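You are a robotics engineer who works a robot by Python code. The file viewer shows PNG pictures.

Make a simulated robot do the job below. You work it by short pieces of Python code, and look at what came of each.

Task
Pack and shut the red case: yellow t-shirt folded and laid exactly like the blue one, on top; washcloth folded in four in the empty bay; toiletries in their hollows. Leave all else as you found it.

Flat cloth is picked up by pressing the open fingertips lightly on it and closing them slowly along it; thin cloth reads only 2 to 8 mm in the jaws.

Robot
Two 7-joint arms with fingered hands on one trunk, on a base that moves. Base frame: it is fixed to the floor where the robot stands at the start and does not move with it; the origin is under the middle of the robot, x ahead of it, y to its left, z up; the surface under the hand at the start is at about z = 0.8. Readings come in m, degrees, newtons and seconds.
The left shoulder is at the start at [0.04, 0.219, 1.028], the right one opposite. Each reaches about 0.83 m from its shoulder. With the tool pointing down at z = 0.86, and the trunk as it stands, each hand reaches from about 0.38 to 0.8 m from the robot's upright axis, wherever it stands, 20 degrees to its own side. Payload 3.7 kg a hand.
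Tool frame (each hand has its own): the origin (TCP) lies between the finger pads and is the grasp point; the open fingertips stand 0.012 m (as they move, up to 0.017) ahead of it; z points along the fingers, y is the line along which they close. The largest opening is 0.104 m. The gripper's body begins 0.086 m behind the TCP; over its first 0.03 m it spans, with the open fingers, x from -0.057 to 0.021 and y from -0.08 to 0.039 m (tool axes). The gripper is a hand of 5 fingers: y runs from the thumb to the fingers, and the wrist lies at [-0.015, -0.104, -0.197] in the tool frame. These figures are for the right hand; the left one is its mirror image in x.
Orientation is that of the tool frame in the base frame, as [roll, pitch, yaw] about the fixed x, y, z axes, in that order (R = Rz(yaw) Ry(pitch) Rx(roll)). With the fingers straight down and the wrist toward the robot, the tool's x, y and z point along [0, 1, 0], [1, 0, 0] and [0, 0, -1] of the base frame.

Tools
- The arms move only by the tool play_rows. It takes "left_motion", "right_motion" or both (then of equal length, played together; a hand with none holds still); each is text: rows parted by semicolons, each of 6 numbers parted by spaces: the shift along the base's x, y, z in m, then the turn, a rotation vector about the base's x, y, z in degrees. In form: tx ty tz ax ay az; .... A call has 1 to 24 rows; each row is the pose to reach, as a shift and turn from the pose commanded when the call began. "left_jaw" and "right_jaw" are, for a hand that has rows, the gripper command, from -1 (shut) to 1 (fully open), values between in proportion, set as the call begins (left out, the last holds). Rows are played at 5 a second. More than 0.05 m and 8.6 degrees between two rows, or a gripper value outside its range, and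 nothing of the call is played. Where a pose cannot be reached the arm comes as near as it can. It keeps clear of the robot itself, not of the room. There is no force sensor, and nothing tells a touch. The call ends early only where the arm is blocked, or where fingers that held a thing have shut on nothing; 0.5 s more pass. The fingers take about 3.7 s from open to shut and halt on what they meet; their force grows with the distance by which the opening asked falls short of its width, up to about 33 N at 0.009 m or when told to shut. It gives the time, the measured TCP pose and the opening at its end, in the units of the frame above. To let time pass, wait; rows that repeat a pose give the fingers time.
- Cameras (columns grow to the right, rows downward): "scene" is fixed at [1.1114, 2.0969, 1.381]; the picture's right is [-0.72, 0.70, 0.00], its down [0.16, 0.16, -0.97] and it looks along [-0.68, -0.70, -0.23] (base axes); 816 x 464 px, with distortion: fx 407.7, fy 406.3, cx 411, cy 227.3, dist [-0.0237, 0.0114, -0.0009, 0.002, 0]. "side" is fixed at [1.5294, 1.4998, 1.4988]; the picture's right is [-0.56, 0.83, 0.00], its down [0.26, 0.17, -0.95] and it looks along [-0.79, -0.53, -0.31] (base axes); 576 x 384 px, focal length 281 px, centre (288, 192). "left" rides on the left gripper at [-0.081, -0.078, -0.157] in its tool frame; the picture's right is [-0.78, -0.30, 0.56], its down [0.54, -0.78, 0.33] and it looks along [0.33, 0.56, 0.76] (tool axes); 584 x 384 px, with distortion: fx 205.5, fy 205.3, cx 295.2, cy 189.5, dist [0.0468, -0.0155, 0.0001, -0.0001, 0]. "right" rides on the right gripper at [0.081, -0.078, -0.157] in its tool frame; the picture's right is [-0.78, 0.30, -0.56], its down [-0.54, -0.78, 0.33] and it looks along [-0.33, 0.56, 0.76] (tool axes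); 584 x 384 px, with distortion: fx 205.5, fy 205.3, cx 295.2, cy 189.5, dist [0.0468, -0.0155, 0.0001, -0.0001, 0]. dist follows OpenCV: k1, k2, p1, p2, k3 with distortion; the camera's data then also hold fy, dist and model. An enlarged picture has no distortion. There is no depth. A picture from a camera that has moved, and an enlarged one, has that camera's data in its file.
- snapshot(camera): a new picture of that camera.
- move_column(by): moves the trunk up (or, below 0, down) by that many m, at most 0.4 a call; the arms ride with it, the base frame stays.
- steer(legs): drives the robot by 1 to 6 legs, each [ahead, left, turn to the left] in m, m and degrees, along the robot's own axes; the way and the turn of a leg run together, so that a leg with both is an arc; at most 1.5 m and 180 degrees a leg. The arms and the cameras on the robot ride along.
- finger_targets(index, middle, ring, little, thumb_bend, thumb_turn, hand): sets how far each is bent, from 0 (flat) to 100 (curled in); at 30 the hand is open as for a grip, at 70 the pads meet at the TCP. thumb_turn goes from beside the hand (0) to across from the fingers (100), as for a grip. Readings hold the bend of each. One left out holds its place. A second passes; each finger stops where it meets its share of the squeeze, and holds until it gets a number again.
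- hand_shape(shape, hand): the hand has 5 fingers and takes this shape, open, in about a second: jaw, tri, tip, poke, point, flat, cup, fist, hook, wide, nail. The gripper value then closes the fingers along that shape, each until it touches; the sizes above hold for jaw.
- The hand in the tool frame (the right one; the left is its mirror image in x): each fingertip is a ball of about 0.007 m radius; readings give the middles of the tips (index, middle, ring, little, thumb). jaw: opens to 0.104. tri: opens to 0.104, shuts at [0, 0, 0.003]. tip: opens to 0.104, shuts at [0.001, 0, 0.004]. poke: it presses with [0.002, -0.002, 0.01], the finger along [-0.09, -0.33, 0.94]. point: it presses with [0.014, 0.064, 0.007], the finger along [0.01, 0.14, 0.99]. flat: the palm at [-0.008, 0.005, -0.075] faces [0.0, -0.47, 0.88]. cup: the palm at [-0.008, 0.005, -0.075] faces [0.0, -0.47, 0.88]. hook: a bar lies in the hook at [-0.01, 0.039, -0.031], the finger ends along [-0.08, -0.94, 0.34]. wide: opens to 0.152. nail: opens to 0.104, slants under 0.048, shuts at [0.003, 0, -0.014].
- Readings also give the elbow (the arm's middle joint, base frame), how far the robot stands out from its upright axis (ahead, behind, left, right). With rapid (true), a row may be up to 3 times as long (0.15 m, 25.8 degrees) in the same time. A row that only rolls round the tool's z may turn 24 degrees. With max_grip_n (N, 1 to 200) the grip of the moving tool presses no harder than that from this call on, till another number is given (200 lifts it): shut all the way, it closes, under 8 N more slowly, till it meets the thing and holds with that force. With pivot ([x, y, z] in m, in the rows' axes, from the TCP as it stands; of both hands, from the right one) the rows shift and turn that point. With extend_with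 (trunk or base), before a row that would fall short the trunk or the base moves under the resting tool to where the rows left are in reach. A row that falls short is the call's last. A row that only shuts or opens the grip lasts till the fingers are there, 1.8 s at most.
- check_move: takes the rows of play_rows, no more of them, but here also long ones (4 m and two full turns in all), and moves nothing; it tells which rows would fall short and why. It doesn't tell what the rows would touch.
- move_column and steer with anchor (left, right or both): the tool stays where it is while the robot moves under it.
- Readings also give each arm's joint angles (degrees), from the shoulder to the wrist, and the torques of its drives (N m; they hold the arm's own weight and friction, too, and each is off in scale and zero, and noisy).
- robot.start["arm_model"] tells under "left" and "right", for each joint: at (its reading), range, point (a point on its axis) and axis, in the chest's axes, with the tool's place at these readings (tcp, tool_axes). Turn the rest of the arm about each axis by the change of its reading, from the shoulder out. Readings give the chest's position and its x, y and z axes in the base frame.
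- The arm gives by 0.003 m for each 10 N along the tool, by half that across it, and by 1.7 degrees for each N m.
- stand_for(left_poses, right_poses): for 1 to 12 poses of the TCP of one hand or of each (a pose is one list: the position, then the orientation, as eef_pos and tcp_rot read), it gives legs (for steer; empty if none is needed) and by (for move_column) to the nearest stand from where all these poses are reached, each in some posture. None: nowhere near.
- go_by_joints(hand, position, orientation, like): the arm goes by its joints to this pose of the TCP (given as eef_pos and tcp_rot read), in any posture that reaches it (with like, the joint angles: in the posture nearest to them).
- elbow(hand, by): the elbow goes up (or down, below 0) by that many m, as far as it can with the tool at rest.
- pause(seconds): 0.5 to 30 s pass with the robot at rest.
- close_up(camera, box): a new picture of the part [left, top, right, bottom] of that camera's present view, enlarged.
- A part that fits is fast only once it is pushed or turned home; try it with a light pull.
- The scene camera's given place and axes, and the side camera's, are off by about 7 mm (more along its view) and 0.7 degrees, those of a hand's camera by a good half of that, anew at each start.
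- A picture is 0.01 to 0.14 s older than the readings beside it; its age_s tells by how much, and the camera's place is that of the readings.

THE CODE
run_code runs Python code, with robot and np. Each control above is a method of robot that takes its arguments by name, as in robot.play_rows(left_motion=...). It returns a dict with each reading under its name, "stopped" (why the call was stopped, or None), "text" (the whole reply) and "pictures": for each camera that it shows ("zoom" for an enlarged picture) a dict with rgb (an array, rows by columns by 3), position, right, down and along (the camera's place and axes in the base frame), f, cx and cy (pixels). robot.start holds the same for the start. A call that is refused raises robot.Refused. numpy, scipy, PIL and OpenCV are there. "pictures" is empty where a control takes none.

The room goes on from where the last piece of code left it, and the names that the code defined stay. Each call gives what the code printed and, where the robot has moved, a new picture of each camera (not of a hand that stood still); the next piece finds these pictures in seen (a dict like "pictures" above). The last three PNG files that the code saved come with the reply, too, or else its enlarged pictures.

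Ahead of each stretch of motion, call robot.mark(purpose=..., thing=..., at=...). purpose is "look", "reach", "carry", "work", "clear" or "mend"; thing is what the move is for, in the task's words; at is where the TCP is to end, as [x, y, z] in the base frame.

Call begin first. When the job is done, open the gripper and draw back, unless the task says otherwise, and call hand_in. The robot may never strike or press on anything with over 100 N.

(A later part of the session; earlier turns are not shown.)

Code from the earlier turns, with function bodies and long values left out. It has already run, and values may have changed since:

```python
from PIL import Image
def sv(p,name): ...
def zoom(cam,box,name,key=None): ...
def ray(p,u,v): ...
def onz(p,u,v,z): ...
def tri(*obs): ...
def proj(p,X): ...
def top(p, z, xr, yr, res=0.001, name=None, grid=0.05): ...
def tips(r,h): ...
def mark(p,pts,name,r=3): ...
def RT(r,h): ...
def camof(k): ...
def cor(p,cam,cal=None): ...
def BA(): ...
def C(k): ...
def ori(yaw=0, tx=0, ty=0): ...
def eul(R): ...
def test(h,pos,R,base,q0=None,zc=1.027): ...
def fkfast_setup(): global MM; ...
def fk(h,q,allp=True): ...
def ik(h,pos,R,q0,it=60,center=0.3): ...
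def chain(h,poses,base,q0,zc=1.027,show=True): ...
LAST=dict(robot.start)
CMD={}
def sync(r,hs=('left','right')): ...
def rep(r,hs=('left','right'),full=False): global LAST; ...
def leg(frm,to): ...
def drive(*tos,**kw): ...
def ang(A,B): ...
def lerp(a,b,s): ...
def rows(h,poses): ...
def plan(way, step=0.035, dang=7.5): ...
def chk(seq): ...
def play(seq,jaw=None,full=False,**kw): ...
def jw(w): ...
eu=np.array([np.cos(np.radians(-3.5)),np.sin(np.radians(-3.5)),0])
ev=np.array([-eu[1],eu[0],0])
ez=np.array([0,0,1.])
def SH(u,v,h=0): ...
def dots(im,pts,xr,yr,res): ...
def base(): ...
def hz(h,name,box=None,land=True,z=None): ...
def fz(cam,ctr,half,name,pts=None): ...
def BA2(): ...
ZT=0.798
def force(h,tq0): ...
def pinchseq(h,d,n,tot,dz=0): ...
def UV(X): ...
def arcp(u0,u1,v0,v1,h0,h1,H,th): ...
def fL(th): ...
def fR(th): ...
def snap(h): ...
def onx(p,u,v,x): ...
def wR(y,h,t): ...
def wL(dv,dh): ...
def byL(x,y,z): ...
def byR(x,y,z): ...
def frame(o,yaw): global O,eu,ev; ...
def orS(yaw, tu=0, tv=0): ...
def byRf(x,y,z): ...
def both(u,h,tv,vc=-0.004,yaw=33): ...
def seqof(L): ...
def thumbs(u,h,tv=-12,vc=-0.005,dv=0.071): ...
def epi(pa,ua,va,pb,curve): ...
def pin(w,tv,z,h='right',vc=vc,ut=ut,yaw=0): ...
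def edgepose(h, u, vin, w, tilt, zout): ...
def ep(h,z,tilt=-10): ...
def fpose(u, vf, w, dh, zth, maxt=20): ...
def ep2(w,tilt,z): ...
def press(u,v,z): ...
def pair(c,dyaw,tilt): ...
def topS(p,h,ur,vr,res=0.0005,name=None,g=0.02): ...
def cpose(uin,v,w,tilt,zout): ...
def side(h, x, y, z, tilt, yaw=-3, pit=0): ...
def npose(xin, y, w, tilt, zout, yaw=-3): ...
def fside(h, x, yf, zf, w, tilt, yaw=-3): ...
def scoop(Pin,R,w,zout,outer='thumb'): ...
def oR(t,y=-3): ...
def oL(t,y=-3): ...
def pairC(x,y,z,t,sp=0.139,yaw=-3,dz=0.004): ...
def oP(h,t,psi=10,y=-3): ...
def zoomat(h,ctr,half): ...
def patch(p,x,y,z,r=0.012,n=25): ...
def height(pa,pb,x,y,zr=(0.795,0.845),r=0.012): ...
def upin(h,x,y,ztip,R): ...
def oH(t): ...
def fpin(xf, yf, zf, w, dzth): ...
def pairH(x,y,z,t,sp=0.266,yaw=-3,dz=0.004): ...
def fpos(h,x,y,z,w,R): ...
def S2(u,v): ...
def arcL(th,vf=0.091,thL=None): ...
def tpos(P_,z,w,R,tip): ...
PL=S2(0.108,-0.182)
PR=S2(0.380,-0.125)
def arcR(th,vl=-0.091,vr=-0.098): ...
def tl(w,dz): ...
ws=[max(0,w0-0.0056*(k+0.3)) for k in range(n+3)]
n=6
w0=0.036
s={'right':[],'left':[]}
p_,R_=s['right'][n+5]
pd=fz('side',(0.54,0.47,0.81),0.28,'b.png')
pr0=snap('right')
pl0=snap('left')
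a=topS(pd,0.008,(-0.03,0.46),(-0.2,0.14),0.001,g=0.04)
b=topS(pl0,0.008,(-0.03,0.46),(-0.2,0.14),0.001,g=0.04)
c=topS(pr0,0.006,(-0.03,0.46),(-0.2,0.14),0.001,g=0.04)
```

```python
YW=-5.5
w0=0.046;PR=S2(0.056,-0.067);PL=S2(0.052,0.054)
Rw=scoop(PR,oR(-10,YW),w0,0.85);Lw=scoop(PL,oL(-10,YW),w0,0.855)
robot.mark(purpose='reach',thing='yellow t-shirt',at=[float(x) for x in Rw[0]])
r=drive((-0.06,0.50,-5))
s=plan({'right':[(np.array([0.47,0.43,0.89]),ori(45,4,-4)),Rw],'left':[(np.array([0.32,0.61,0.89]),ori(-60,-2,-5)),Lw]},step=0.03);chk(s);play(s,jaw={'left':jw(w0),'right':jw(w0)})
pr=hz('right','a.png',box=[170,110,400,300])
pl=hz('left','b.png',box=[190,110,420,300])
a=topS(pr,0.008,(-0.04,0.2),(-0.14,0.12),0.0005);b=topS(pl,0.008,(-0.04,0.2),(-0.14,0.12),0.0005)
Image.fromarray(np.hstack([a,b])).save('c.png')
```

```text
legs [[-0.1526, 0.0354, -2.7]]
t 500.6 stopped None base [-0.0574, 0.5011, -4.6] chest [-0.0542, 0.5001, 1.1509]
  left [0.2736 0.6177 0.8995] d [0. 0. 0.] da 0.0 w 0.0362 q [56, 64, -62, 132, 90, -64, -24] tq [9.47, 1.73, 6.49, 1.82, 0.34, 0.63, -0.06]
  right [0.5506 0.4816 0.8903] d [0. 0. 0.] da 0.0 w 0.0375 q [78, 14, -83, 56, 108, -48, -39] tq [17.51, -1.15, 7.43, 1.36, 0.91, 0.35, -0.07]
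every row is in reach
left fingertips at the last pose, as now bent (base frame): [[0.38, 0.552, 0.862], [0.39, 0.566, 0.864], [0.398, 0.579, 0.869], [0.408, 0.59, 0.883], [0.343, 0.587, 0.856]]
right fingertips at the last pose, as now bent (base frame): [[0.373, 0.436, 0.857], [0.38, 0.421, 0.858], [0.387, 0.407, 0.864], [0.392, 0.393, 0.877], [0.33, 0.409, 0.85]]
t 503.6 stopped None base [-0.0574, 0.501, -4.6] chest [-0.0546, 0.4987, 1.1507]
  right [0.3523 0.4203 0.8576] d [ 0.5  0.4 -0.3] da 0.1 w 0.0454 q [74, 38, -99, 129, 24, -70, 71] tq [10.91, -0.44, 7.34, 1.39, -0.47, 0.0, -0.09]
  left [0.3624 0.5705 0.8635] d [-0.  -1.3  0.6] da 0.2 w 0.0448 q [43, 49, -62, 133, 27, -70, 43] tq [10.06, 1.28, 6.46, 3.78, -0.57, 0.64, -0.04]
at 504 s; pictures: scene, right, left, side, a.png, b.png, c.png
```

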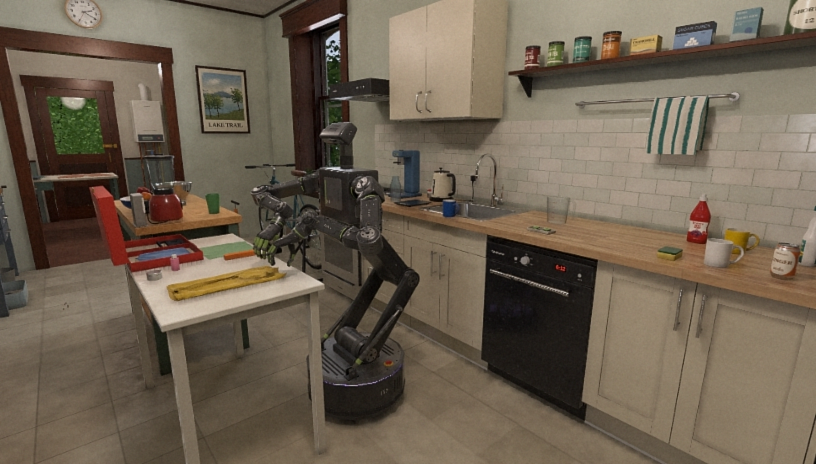

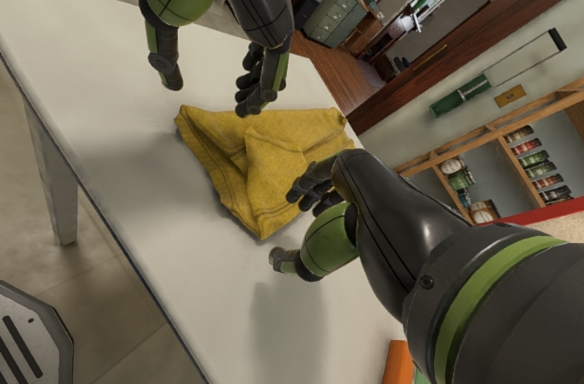

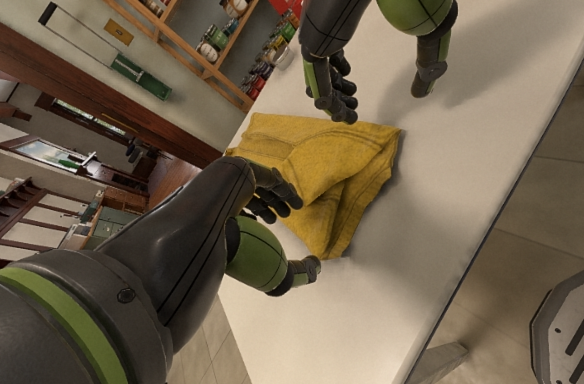

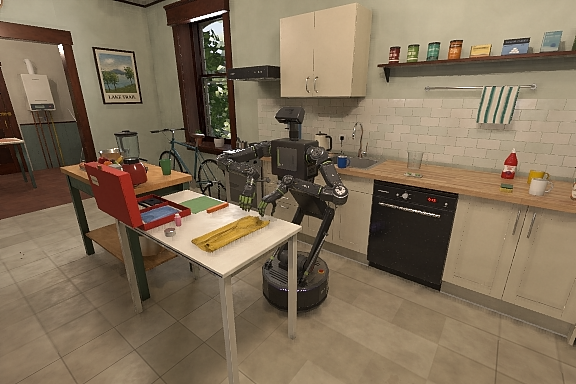

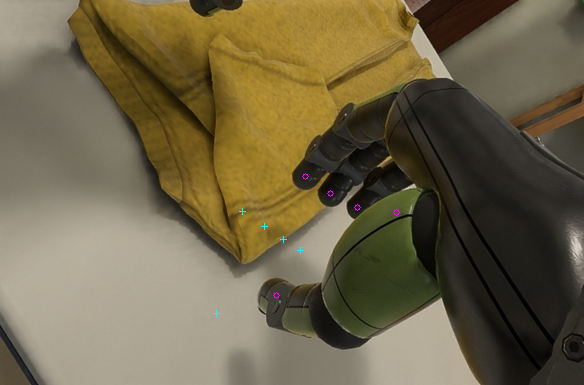

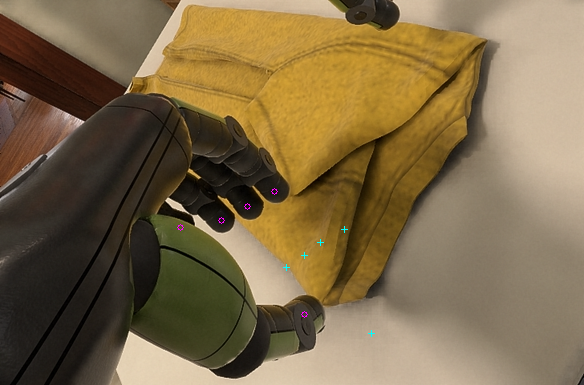

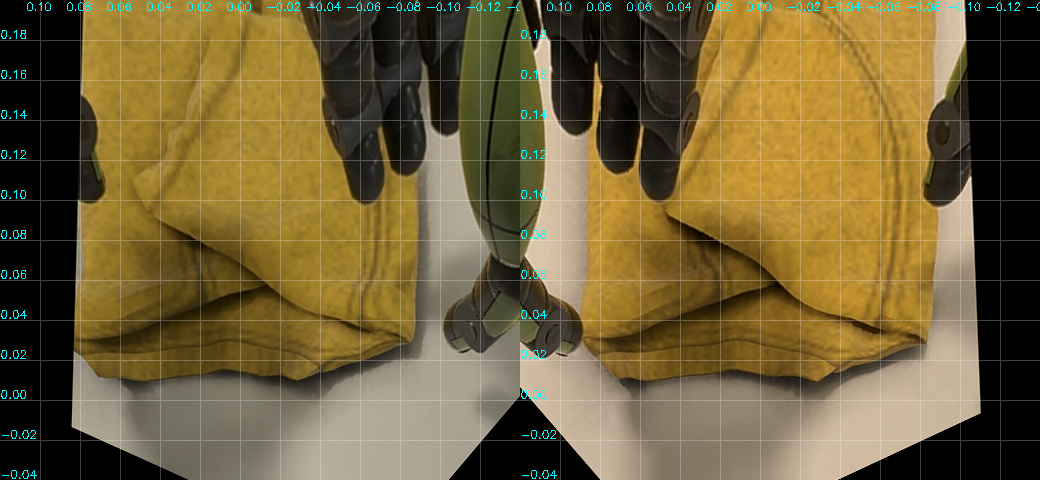

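```python
w0=0.046;PR=S2(0.062,-0.062);PL=S2(0.058,0.062)
Rw=scoop(PR,oR(-8,YW),w0,0.8025);Lw=scoop(PL,oL(-8,YW),w0,0.807)
s=plan({'right':[(Rw[0]+0.012*ez,Rw[1]),Rw],'left':[(Lw[0]+0.012*ez,Lw[1]),Lw]},step=[0.02,0.006]);play(s)
tr,tl_=tips(LAST,'right'),tips(LAST,'left');print(tr,tl_)
n=8;ws=[max(0,w0-0.0056*(k+0.4)) for k in range(n+3)]
def tt(w): return -min(24,np.degrees(np.arcsin(0.0068/((w+0.0145)*0.857))))
s={'right':[scoop(PR,oR(tt(w),YW),w,0.8028) for w in ws],'left':[scoop(PL,oL(tt(w),YW),w,0.8072) for w in ws]}
play(s,jaw={'right':-1,'left':-1})
print(UV(CMD['right'][0]),UV(CMD['left'][0]))
def arcX(th,uc=0.222,r=0.167,hh=0.145):
    c,s_=np.cos(np.radians(th)),np.sin(np.radians(th));t=-22+42*th/180;h=0.014+hh*s_+0.012*th/180
    return {'right':(SH(uc-r*c,-0.066-0.002*th/180,h),oR(t,YW)),'left':(SH(uc-r*c-0.003,0.067-0.002*th/180,h+0.005),oL(t,YW))}
robot.mark(purpose='work',thing='yellow t-shirt',at=[float(x) for x in arcX(180)['right'][0]])
s=seqof([arcX(th) for th in np.arange(5,69,7)]);chk(s);play(s,full=True)
pd=fz('side',(0.52,0.49,0.86),0.28,'b.png');ps=fz('scene',(0.52,0.49,0.86),0.28,'c.png')
```

```text
t 504.9 stopped None base [-0.0574, 0.501, -4.6] chest [-0.0562, 0.4989, 1.1511]
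  right [0.3583 0.4247 0.812 ] d [0.1 0.4 2.4] da 0.1 w 0.0456 q [69, 36, -100, 122, 20, -65, 71] tq [9.4, 0.41, 4.88, 1.01, 0.13, -0.08, -0.17]
  left [0.3685 0.5784 0.8168] d [-0.6 -0.8  2.7] da 0.2 w 0.0451 q [38, 49, -64, 127, 24, -63, 41] tq [8.28, 1.9, 4.76, 2.69, -0.24, 0.25, -0.12]
[[0.3828 0.4437 0.8115]
 [0.3903 0.4279 0.8121]
 [0.3969 0.4134 0.817 ]
 [0.4043 0.4001 0.8311]
 [0.3319 0.4107 0.8056]] [[0.3891 0.556  0.816 ]
 [0.4006 0.5694 0.8172]
 [0.4074 0.5818 0.8225]
 [0.4168 0.5947 0.8363]
 [0.3445 0.5966 0.8096]]
t 507.6 stopped None base [-0.0574, 0.501, -4.6] chest [-0.0564, 0.4991, 1.1508]
  right [0.378  0.4352 0.8111] d [-0.3  0.9  2.6] da 0.3 w 0.0 q [63, 33, -103, 121, -5, -70, 76] tq [8.27, 0.22, 4.79, 1.76, -0.02, -0.1, 0.01]
  left [0.3856 0.5644 0.8163] d [-1.4 -1.2  3.4] da 0.5 w 0.0 q [30, 48, -65, 127, -2, -56, 47] tq [6.69, 2.51, 4.42, 3.1, -0.2, 0.1, -0.04]
[ 0.0549 -0.0657  0.0105] [0.0509 0.0657 0.0149]
every row is in reach
left fingertips at the last pose, as now bent (base frame): [[0.492, 0.548, 0.951], [0.501, 0.565, 0.952], [0.508, 0.578, 0.957], [0.518, 0.59, 0.971], [0.486, 0.562, 0.952]]
right fingertips at the last pose, as now bent (base frame): [[0.486, 0.432, 0.945], [0.492, 0.414, 0.945], [0.494, 0.398, 0.951], [0.501, 0.385, 0.965], [0.478, 0.42, 0.948]]
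t 510.9 stopped None base [-0.0574, 0.501, -4.6] chest [-0.0533, 0.4987, 1.1515]
  left [0.4923 0.5562 0.9554] d [ 0.2  0.3 -0.6] da 0.2 w 0.0 q [63, 37, -56, 106, 52, -74, 25] tq [14.0, 0.31, 7.65, 2.87, -0.38, 0.77, -0.02]
    bend [68.0, 71.0, 72.0, 72.0, 69.0, 100.0] tips [[-0.01, 0.0028, 0.004], [0.0128, 0.0011, 0.0055], [0.0272, -0.0003, 0.0011], [0.0429, 0.0025, -0.0122], [-0.0003, -0.0102, 0.0025]] elbow [0.2559, 0.871, 1.0431]
  right [0.4835 0.4234 0.9491] d [ 1.2  0.1 -1.9] da 0.2 w 0.0 q [88, 31, -90, 102, 55, -61, 48] tq [15.19, -0.28, 8.74, 0.95, -0.31, 0.35, -0.07]
    bend [67.0, 71.0, 72.0, 72.0, 70.0, 100.0] tips [[0.0099, 0.0053, 0.0054], [-0.0133, 0.0023, 0.0052], [-0.0275, -0.0015, 0.0011], [-0.0429, 0.0013, -0.0119], [0.0011, -0.0067, 0.0032]] elbow [0.234, 0.108, 1.1398]
at 511 s; pictures: scene, right, left, side, b.png, c.png
```

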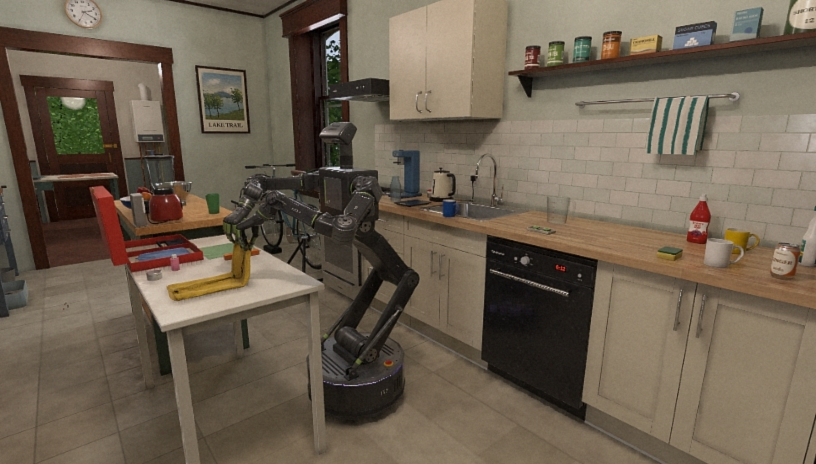

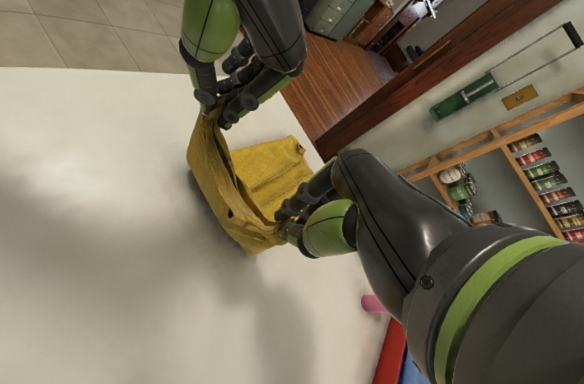

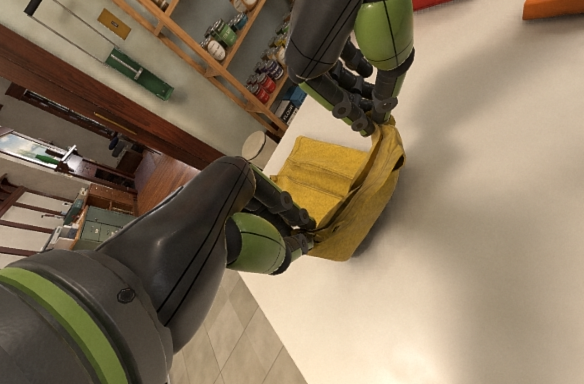

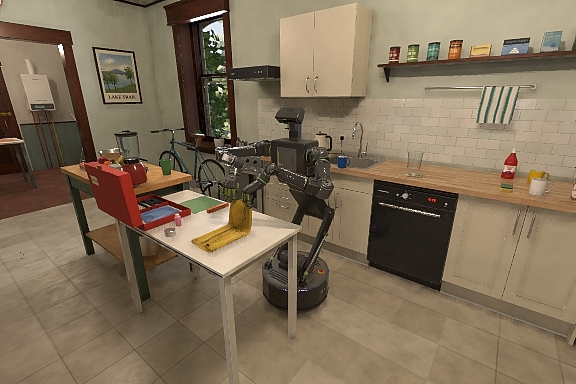

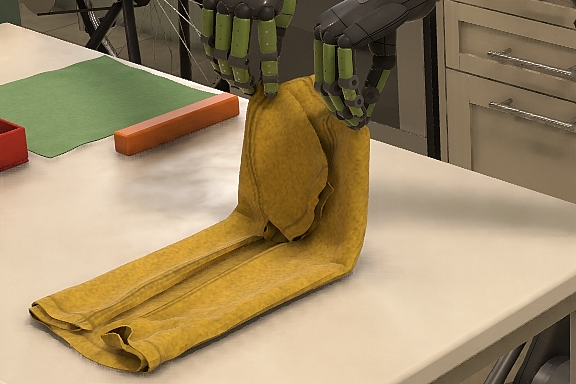

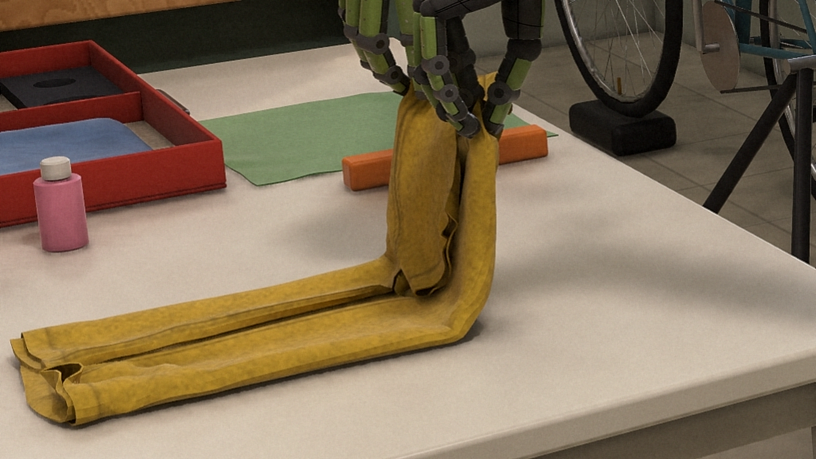

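```python
b=LAST['robot x, y, heading']
r=drive((b[0]+0.14*eu[0],b[1]+0.14*eu[1],b[2]))
print(UV(CMD['right'][0]),UV(CMD['left'][0]))
def arcX(th,uc=0.219,r=0.164,hh=0.14):
    c,s_=np.cos(np.radians(th)),np.sin(np.radians(th));t=-22+42*th/180;h=0.014+hh*s_+0.012*th/180
    return {'right':(SH(uc-r*c,-0.071,h),oR(t,YW)),'left':(SH(uc-r*c-0.003,0.066,h+0.006),oL(t,YW))}
s=plan(seqof([arcX(th) for th in (126,134,142,150,158,166,174)]),step=0.026,dang=6);chk(s);play(s)
pd=fz('side',(0.65,0.47,0.82),0.17,'b.png');ps=fz('scene',(0.65,0.47,0.82),0.18,'c.png')
pr0=snap('right');pl0=snap('left')
a=topS(pd,0.012,(0.17,0.48),(-0.13,0.13),0.0007,g=0.02);b=topS(pl0,0.012,(0.17,0.48),(-0.13,0.13),0.0007,g=0.02);c=topS(pr0,0.012,(0.17,0.48),(-0.13,0.13),0.0007,g=0.02)
Image.fromarray(np.hstack([a,b,c])).save('a.png')
```

```text
legs [[0.14, -0.0022, 0.0]]
t 513.1 stopped None base [0.0815, 0.4833, -4.9] chest [0.0866, 0.4845, 1.1513]
  left [0.6325 0.5422 0.9554] d [0. 0. 0.] da 0.0 w 0.0 q [63, 37, -56, 106, 52, -74, 25] tq [14.12, 0.36, 7.78, 2.91, -0.45, 0.69, 0.02]
  right [0.6231 0.4098 0.9486] d [0. 0. 0.] da 0.0 w 0.0 q [88, 31, -90, 102, 55, -61, 48] tq [14.84, 0.51, 8.86, 0.97, -0.42, 0.25, -0.01]
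[ 0.3009 -0.0667  0.1506] [0.2975 0.066  0.1574]
every row is in reach
left fingertips at the last pose, as now bent (base frame): [[0.708, 0.524, 0.842], [0.72, 0.544, 0.838], [0.728, 0.556, 0.84], [0.743, 0.567, 0.849], [0.705, 0.54, 0.845]]
right fingertips at the last pose, as now bent (base frame): [[0.701, 0.409, 0.835], [0.708, 0.387, 0.832], [0.713, 0.372, 0.834], [0.725, 0.359, 0.843], [0.695, 0.395, 0.839]]
t 516.4 stopped None base [0.0815, 0.4833, -4.9] chest [0.0873, 0.4846, 1.1516]
  left [0.7144 0.5335 0.8447] d [ 0.7 -0.9  0.5] da 0.3 w 0.0 q [69, 14, -58, 47, 67, -74, -4] tq [18.29, -1.64, 5.37, 3.77, 0.21, 0.49, -0.04]
  right [0.7029 0.397  0.839 ] d [-0.6 -0.7  0.8] da 0.4 w 0.0 q [78, 8, -83, 41, 86, -63, 3] tq [18.87, 0.07, 5.19, 1.3, 0.36, 0.23, -0.01]
at 517 s; pictures: scene, right, left, side, b.png, c.png, a.png
```

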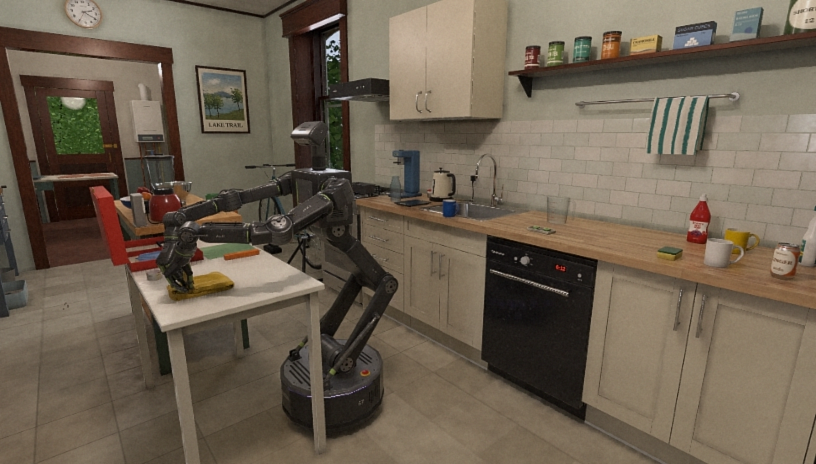

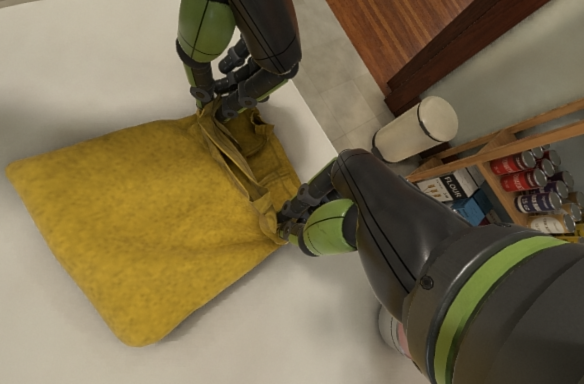

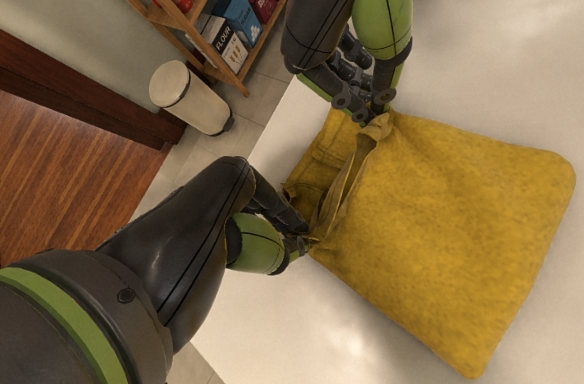

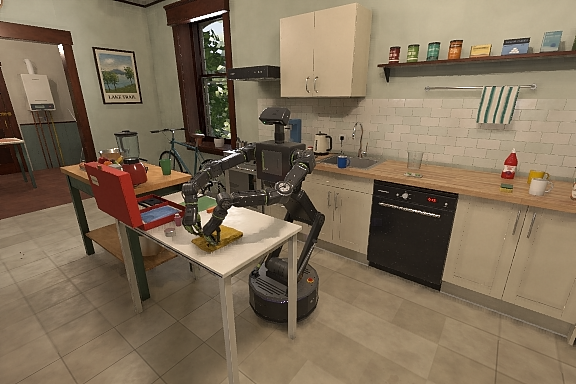

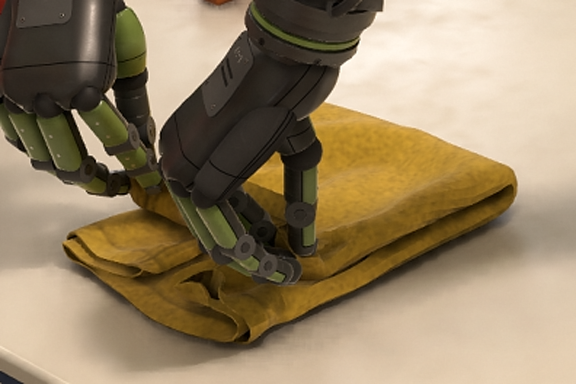

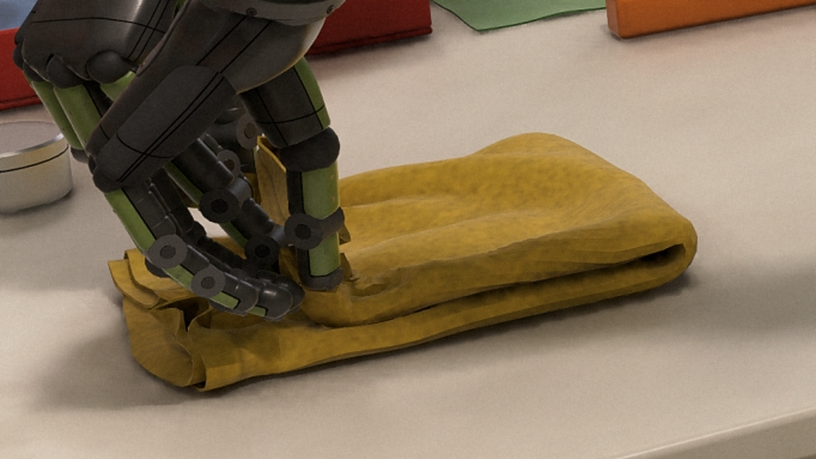

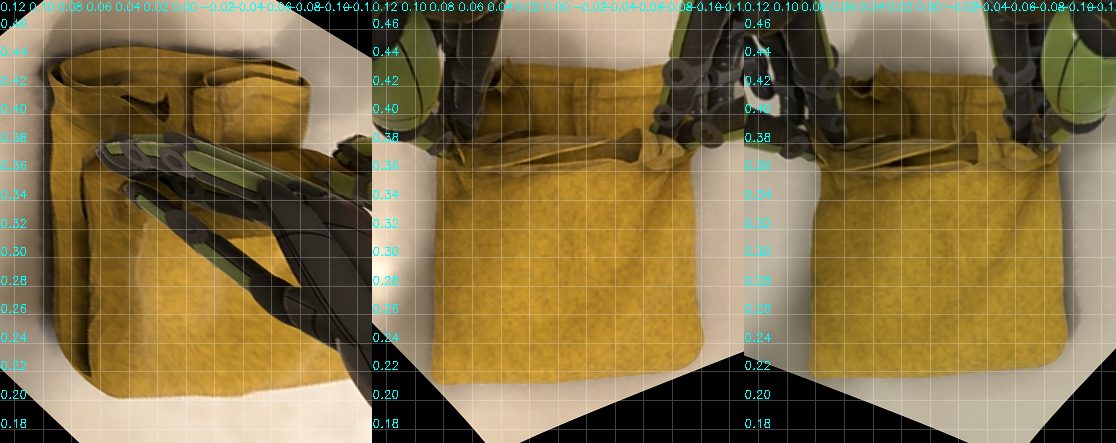

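```python
s=plan({'right':[(SH(0.396,-0.071,0.03),oR(20,YW))],'left':[(SH(0.394,0.066,0.036),oL(20,YW))]},step=0.008);play(s)
robot.mark(purpose='clear',thing='yellow t-shirt',at=[float(x) for x in SH(0.38,-0.12,0.09)])
n=5;w0=0.026
s={'right':[],'left':[]}
for k in range(n):
    f_=(k+1)/n;w=min(w0,0.0056*(k+0.5))
    s['right'].append(tpos(S2(0.388,-0.074-0.004*f_),ZT+0.029-0.003*f_,w,oR(20-22*f_,YW),'thumb'))
    s['left'].append(tpos(S2(0.386,0.069+0.004*f_),ZT+0.035-0.003*f_,w,oL(20-22*f_,YW),'thumb'))
for k in range(4):
    f_=(k+1)/4
    s['right'].append(tpos(S2(0.388+0.04*f_,-0.078+0.008*f_),ZT+0.026,w0,oR(-2-8*f_,YW),'thumb'))
    s['left'].append(tpos(S2(0.386+0.04*f_,0.073-0.006*f_),ZT+0.032,w0,oL(-2-8*f_,YW),'thumb'))
a={h:s[h][-1] for h in s};old=dict(CMD);CMD.update(a)
Rh=(SH(0.375,-0.10,0.085),orS(87,10));Lh=(SH(0.375,0.095,0.09),orS(-87,-10))
s2=plan({'right':[(a['right'][0]+0.028*ez-0.004*ev,a['right'][1]),Rh],'left':[(a['left'][0]+0.028*ez+0.004*ev,a['left'][1]),Lh]},step=[0.015,0.03]);CMD.update(old)
chk({h:s[h]+s2[h] for h in s});play(s,jaw={'left':jw(w0),'right':jw(w0)})
r=chk(s2)
```

```text
t 518.2 stopped None base [0.0815, 0.4833, -4.9] chest [0.0874, 0.4847, 1.1515]
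  right [0.7161 0.3961 0.8295] d [-1.3 -0.3  1.5] da 0.3 w 0.0 q [78, 0, -81, 25, 89, -64, -7] tq [18.39, -0.87, 4.23, 1.34, 0.47, 0.21, -0.1]
  left [0.7281 0.5327 0.8347] d [-0.4 -0.2  0.7] da 0.3 w 0.0 q [71, 9, -57, 34, 68, -72, -11] tq [18.5, -1.76, 4.31, 3.81, 0.26, 0.42, -0.06]
every row is in reach
left fingertips at the last pose, as now bent (base frame): [[0.71, 0.559, 0.886], [0.723, 0.56, 0.883], [0.739, 0.562, 0.888], [0.755, 0.561, 0.901], [0.716, 0.572, 0.884]]
right fingertips at the last pose, as now bent (base frame): [[0.686, 0.376, 0.88], [0.706, 0.371, 0.879], [0.72, 0.364, 0.883], [0.735, 0.362, 0.896], [0.693, 0.364, 0.88]]
t 521.2 stopped None base [0.0815, 0.4833, -4.9] chest [0.0872, 0.4847, 1.1518]
  right [0.7668 0.4025 0.8316] d [ 0.1 -0.6  1.1] da 0.3 w 0.0257 q [77, 12, -93, 54, 61, -35, 24] tq [17.31, -1.1, 6.58, 0.73, 0.09, 0.61, -0.1]
  left [0.7752 0.5186 0.8369] d [-0.7 -0.3  0.4] da 0.1 w 0.0278 q [62, 19, -60, 60, 50, -47, 2] tq [17.72, -1.34, 6.28, 4.5, -0.11, 0.89, 0.01]
every row is in reach
left fingertips at the last pose, as now bent (base frame): [[0.705, 0.543, 0.889], [0.722, 0.542, 0.888], [0.738, 0.542, 0.892], [0.754, 0.542, 0.904], [0.713, 0.583, 0.882]]
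right fingertips at the last pose, as now bent (base frame): [[0.69, 0.39, 0.884], [0.707, 0.388, 0.884], [0.723, 0.386, 0.887], [0.737, 0.382, 0.899], [0.69, 0.348, 0.877]]
at 521 s; pictures: scene, right, left, side
```

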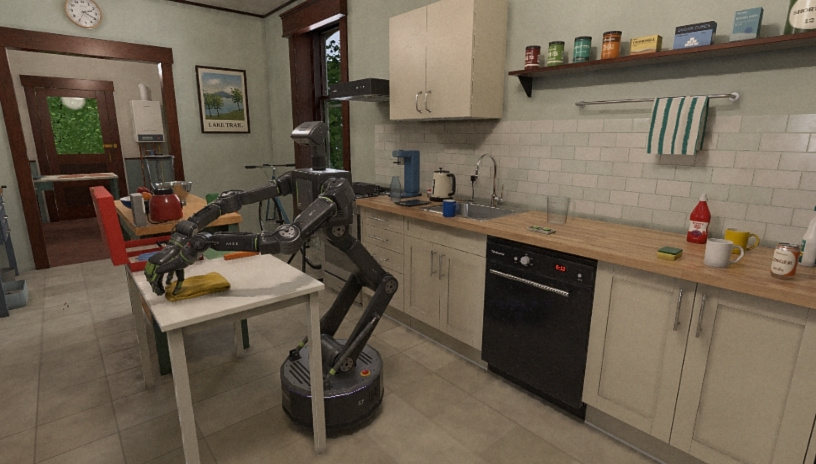

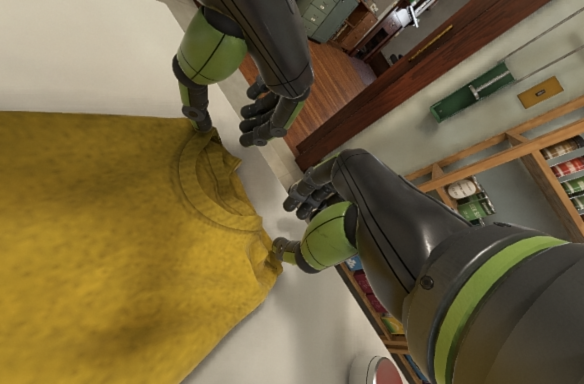

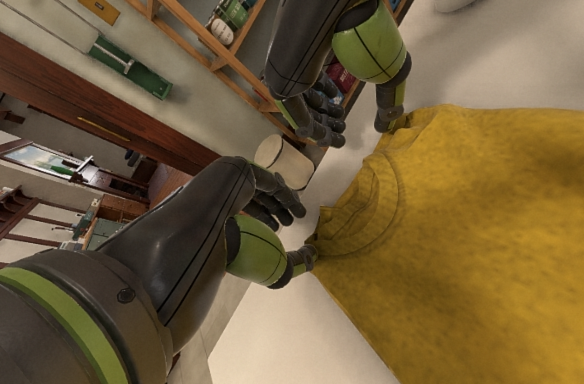

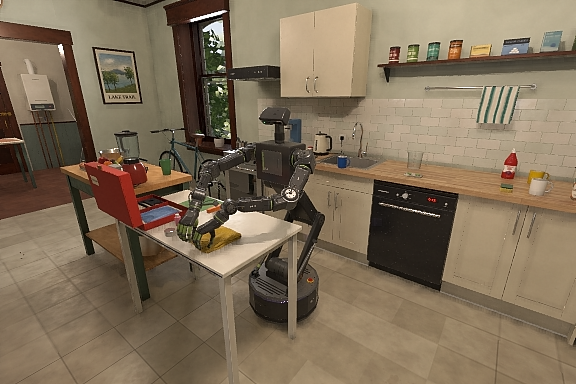

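```python
robot.mark(purpose='reach',thing='yellow t-shirt',at=[float(x) for x in Rh[0]])
play(s2,jaw={'left':jw(0.042),'right':jw(0.042)})
pd=fz('side',(0.65,0.47,0.82),0.17,'b.png');ps=fz('scene',(0.65,0.47,0.82),0.18,'c.png')
pr0=cor(robot.close_up(camera='right',box=[60,70,380,330])['pictures']['zoom'],'right');pl0=cor(robot.close_up(camera='left',box=[210,70,530,330])['pictures']['zoom'],'left')
a=topS(pd,0.014,(0.19,0.48),(-0.13,0.13),0.0007,g=0.02);b=topS(pl0,0.012,(0.19,0.48),(-0.13,0.13),0.0007,g=0.02);c=topS(pr0,0.012,(0.19,0.48),(-0.13,0.13),0.0007,g=0.02)
Image.fromarray(np.hstack([a,b,c])).save('a.png')
```

```text
t 524.3 stopped None base [0.0815, 0.4833, -4.9] chest [0.0874, 0.4846, 1.1518]
  right [0.6932 0.3691 0.8838] d [-0.5 -0.4  0.8] da 0.3 w 0.0389 q [75, 16, -70, 38, 114, -72, -74] tq [18.04, -0.58, 5.49, 2.56, 1.22, 0.12, -0.05]
  left [0.7125 0.5628 0.8886] d [ 0.1 -0.8  0.6] da 0.3 w 0.0424 q [71, 17, -48, 34, 96, -84, -80] tq [18.37, -1.05, 4.49, 4.61, 0.85, 0.25, 0.02]
at 524 s; pictures: scene, right, left, side, b.png, c.png, a.png
```

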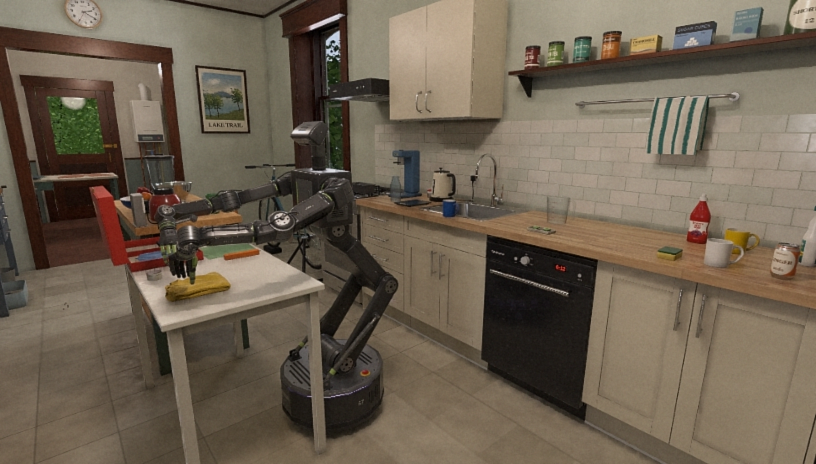

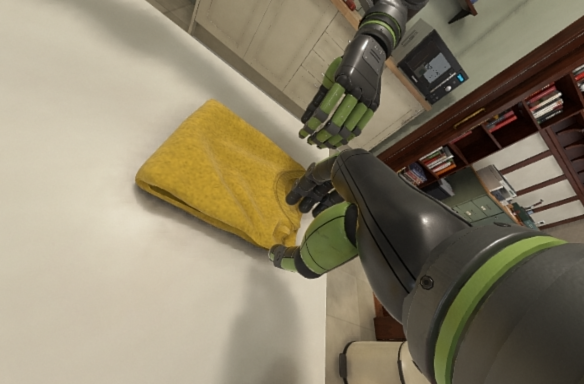

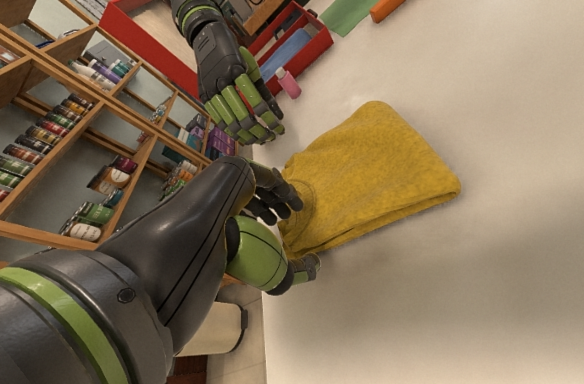

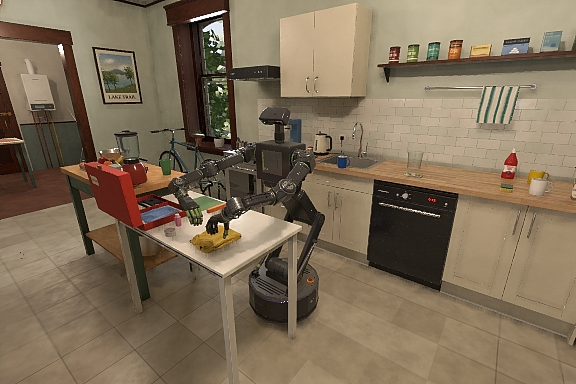

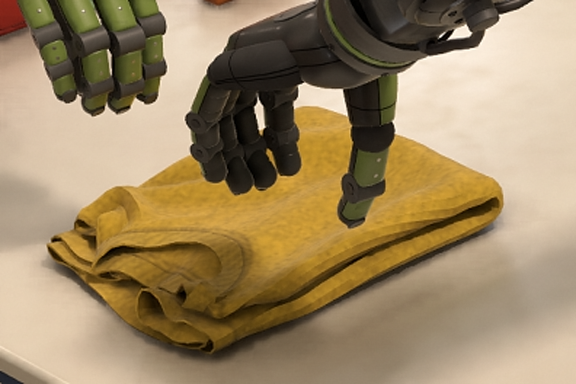

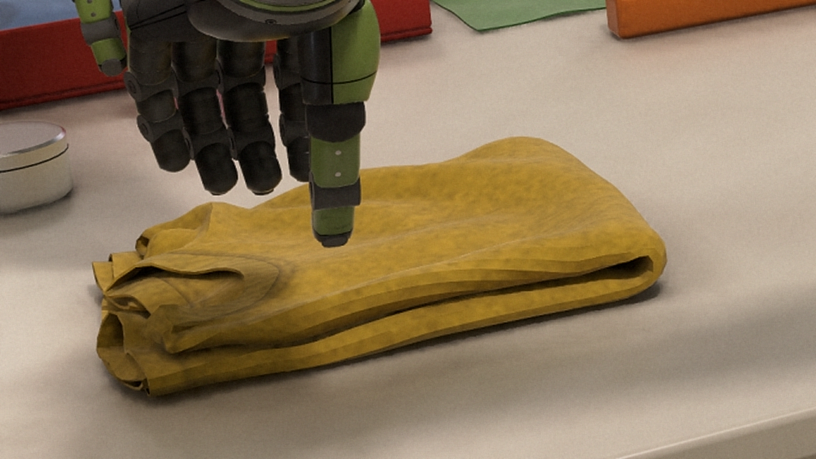

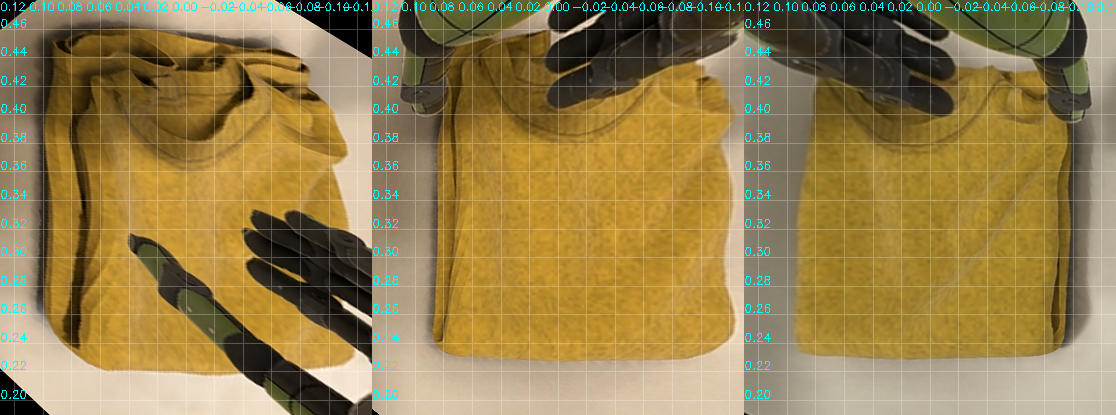

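```python
w0=0.046;ub=0.370;PR=S2(ub,-0.045);PL=S2(ub,0.048)
def sd(h,t,pit=0): return orS(88 if h=='right' else -88,t if h=='right' else -t,pit)
Rw=scoop(PR,sd('right',11),w0,0.8008);Lw=scoop(PL,sd('left',11),w0,0.8088)
n=8;ws=[max(0,w0-0.0056*(k+0.4)) for k in range(n+3)]
def tt(w): return min(28,np.degrees(np.arcsin((0.0085+0.003*w/w0)/(w+0.0145))))
sc={'right':[scoop(PR,sd('right',tt(w)),w,0.801) for w in ws],'left':[scoop(PL,sd('left',tt(w)),w,0.809) for w in ws]}
s=plan({'right':[(Rw[0]+0.025*ez,Rw[1]),Rw],'left':[(Lw[0]+0.025*ez,Lw[1]),Lw]},step=[0.02,0.008])
r=chk({h:s[h]+sc[h] for h in s})
b=LAST['robot x, y, heading']
for zc in (1.15,1.09):
    chain('left',[Lw,sc['left'][-1]],b,np.array(LAST['left_joint angles']),zc=zc);chain('right',[Rw,sc['right'][-1]],b,np.array(LAST['right_joint angles']),zc=zc)
```

```text
left hand would fall short: row 14, 15, 16, 17, 18 (row 14: the arm is stretched; short by 0.004 m and 3.0 degrees; the last pose is in reach with the trunk moved by -0.05 m; with extend_with the robot looks for a place from which the rows are in reach)
right hand would fall short: row 15, 16, 17, 18 (row 15: the arm is stretched; short by 0.004 m and 6.0 degrees; the last pose is in reach with the trunk moved by -0.05 m; with extend_with the robot looks for a place from which the rows are in reach)
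left fingertips at the last pose, as now bent (base frame): [[0.695, 0.499, 0.826], [0.712, 0.498, 0.826], [0.728, 0.499, 0.829], [0.745, 0.501, 0.84], [0.704, 0.549, 0.8]]
right fingertips at the last pose, as now bent (base frame): [[0.69, 0.444, 0.818], [0.707, 0.441, 0.818], [0.722, 0.438, 0.822], [0.738, 0.432, 0.833], [0.689, 0.393, 0.793]]
  left [0.7  0.55 0.82] err 0.000 0.0 marg 16 [ 69.  11. -53.  18. 101. -80. -93.] elb [0.44 0.72 1.05]
  left [0.7  0.53 0.82] err 0.017 0.4 marg 17 [  63.   12.  -44.   19.  111.  -82. -100.] elb [0.43 0.72 1.02]
  right [0.69 0.39 0.81] err 0.000 0.0 marg 20 [ 70.   6. -67.  22. 112. -70. -86.] elb [0.4  0.22 1.05]
  right [0.69 0.42 0.81] err 0.011 0.1 marg 0 [  69.   -1.  -51.    2.  118.  -77. -105.] elb [0.41 0.26 1.05]
  left [0.7  0.55 0.82] err 0.000 0.0 marg 31 [ 71.  17. -56.  34. 105. -81. -82.] elb [0.44 0.75 1.  ]
  left [0.7  0.53 0.82] err 0.000 0.0 marg 15 [ 70.  12. -48.  18. 115. -85. -96.] elb [0.44 0.72 1.  ]
  right [0.69 0.39 0.81] err 0.000 0.0 marg 33 [ 73.  12. -69.  36. 113. -70. -75.] elb [0.4  0.19 1.01]
  right [0.69 0.42 0.81] err 0.000 0.0 marg 23 [ 67.   8. -54.  26. 118. -74. -89.] elb [0.4  0.21 0.98]
at 524 s; pictures: scene, side
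```

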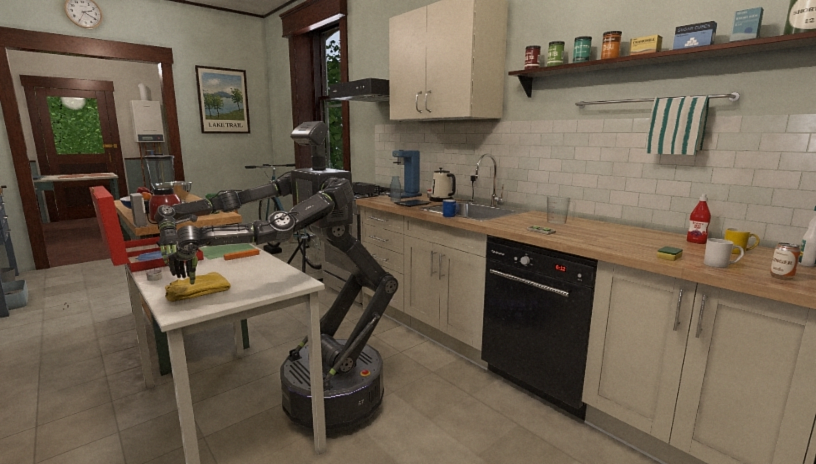

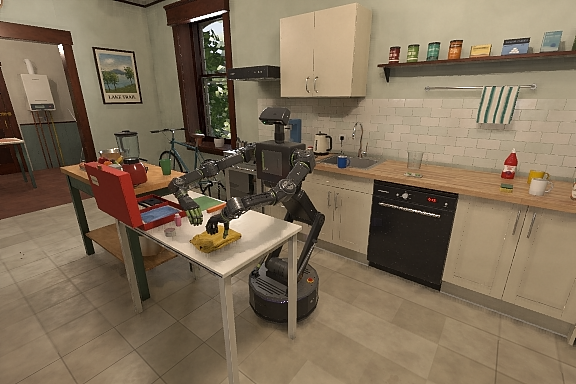

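```python
robot.mark(purpose='reach',thing='yellow t-shirt',at=[float(x) for x in Rw[0]])
r=robot.move_column(by=-0.075,anchor='both');sync(r);rep(r)
def sd(h,t,pit=0,yaw=85): return orS(yaw if h=='right' else -yaw,t if h=='right' else -t,pit)
Rw=scoop(PR,sd('right',11),w0,0.8008);Lw=scoop(PL,sd('left',11),w0,0.8088)
sc={'right':[scoop(PR,sd('right',tt(w)),w,0.801) for w in ws],'left':[scoop(PL,sd('left',tt(w)),w,0.809) for w in ws]}
s=plan({'right':[(Rw[0]+0.025*ez,Rw[1]),Rw],'left':[(Lw[0]+0.025*ez,Lw[1]),Lw]},step=[0.02,0.008])
r=chk({h:s[h]+sc[h] for h in s})
play(s,jaw={'left':jw(w0),'right':jw(w0)})
print(tips(LAST,'right'),tips(LAST,'left'))
pl=hz('left','a.png',box=[235,140,395,300]);pr=hz('right','b.png',box=[190,140,350,300])
pd=fz('side',(0.68,0.47,0.82),0.15,'c.png')
```

```text
t 526.1 stopped None base [0.0815, 0.4833, -4.9] chest [0.0868, 0.4845, 1.0768]
  left [0.7121 0.563  0.8891] d [0. 0. 0.] da 0.0 w 0.0424 q [77, 19, -50, 38, 99, -88, -73] tq [17.96, -1.58, 4.95, 3.74, 0.85, 0.4, -0.08]
  right [0.6932 0.3693 0.885 ] d [0. 0. 0.] da 0.0 w 0.0389 q [82, 18, -71, 43, 115, -75, -67] tq [17.84, -0.35, 5.7, 1.59, 1.18, 0.24, -0.06]
every row is in reach
left fingertips at the last pose, as now bent (base frame): [[0.697, 0.499, 0.825], [0.714, 0.499, 0.824], [0.73, 0.501, 0.827], [0.746, 0.504, 0.838], [0.702, 0.55, 0.799]]
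right fingertips at the last pose, as now bent (base frame): [[0.691, 0.444, 0.816], [0.708, 0.441, 0.816], [0.724, 0.437, 0.819], [0.739, 0.43, 0.83], [0.688, 0.394, 0.791]]
t 528.0 stopped None base [0.0815, 0.4833, -4.9] chest [0.0849, 0.4848, 1.0772]
  right [0.6876 0.3949 0.8128] d [-0.9  0.   2.8] da 0.4 w 0.0451 q [74, 16, -70, 44, 112, -68, -69] tq [15.21, -1.48, 3.67, 1.91, 0.64, 0.01, -0.19]
  left [0.702  0.5477 0.8218] d [-1.2  0.   3.8] da 0.2 w 0.0462 q [69, 19, -49, 42, 97, -82, -73] tq [14.73, -1.77, 3.18, 2.99, 0.24, 0.15, -0.15]
[[0.687  0.4262 0.8153]
 [0.7034 0.4225 0.8149]
 [0.7194 0.4196 0.8182]
 [0.7354 0.4163 0.8304]
 [0.6821 0.3649 0.804 ]] [[0.6958 0.5165 0.8239]
 [0.7132 0.5174 0.8231]
 [0.7285 0.518  0.8268]
 [0.745  0.5178 0.8386]
 [0.7022 0.5764 0.813 ]]
at 528 s; pictures: scene, right, left, side, a.png, b.png, c.png
```

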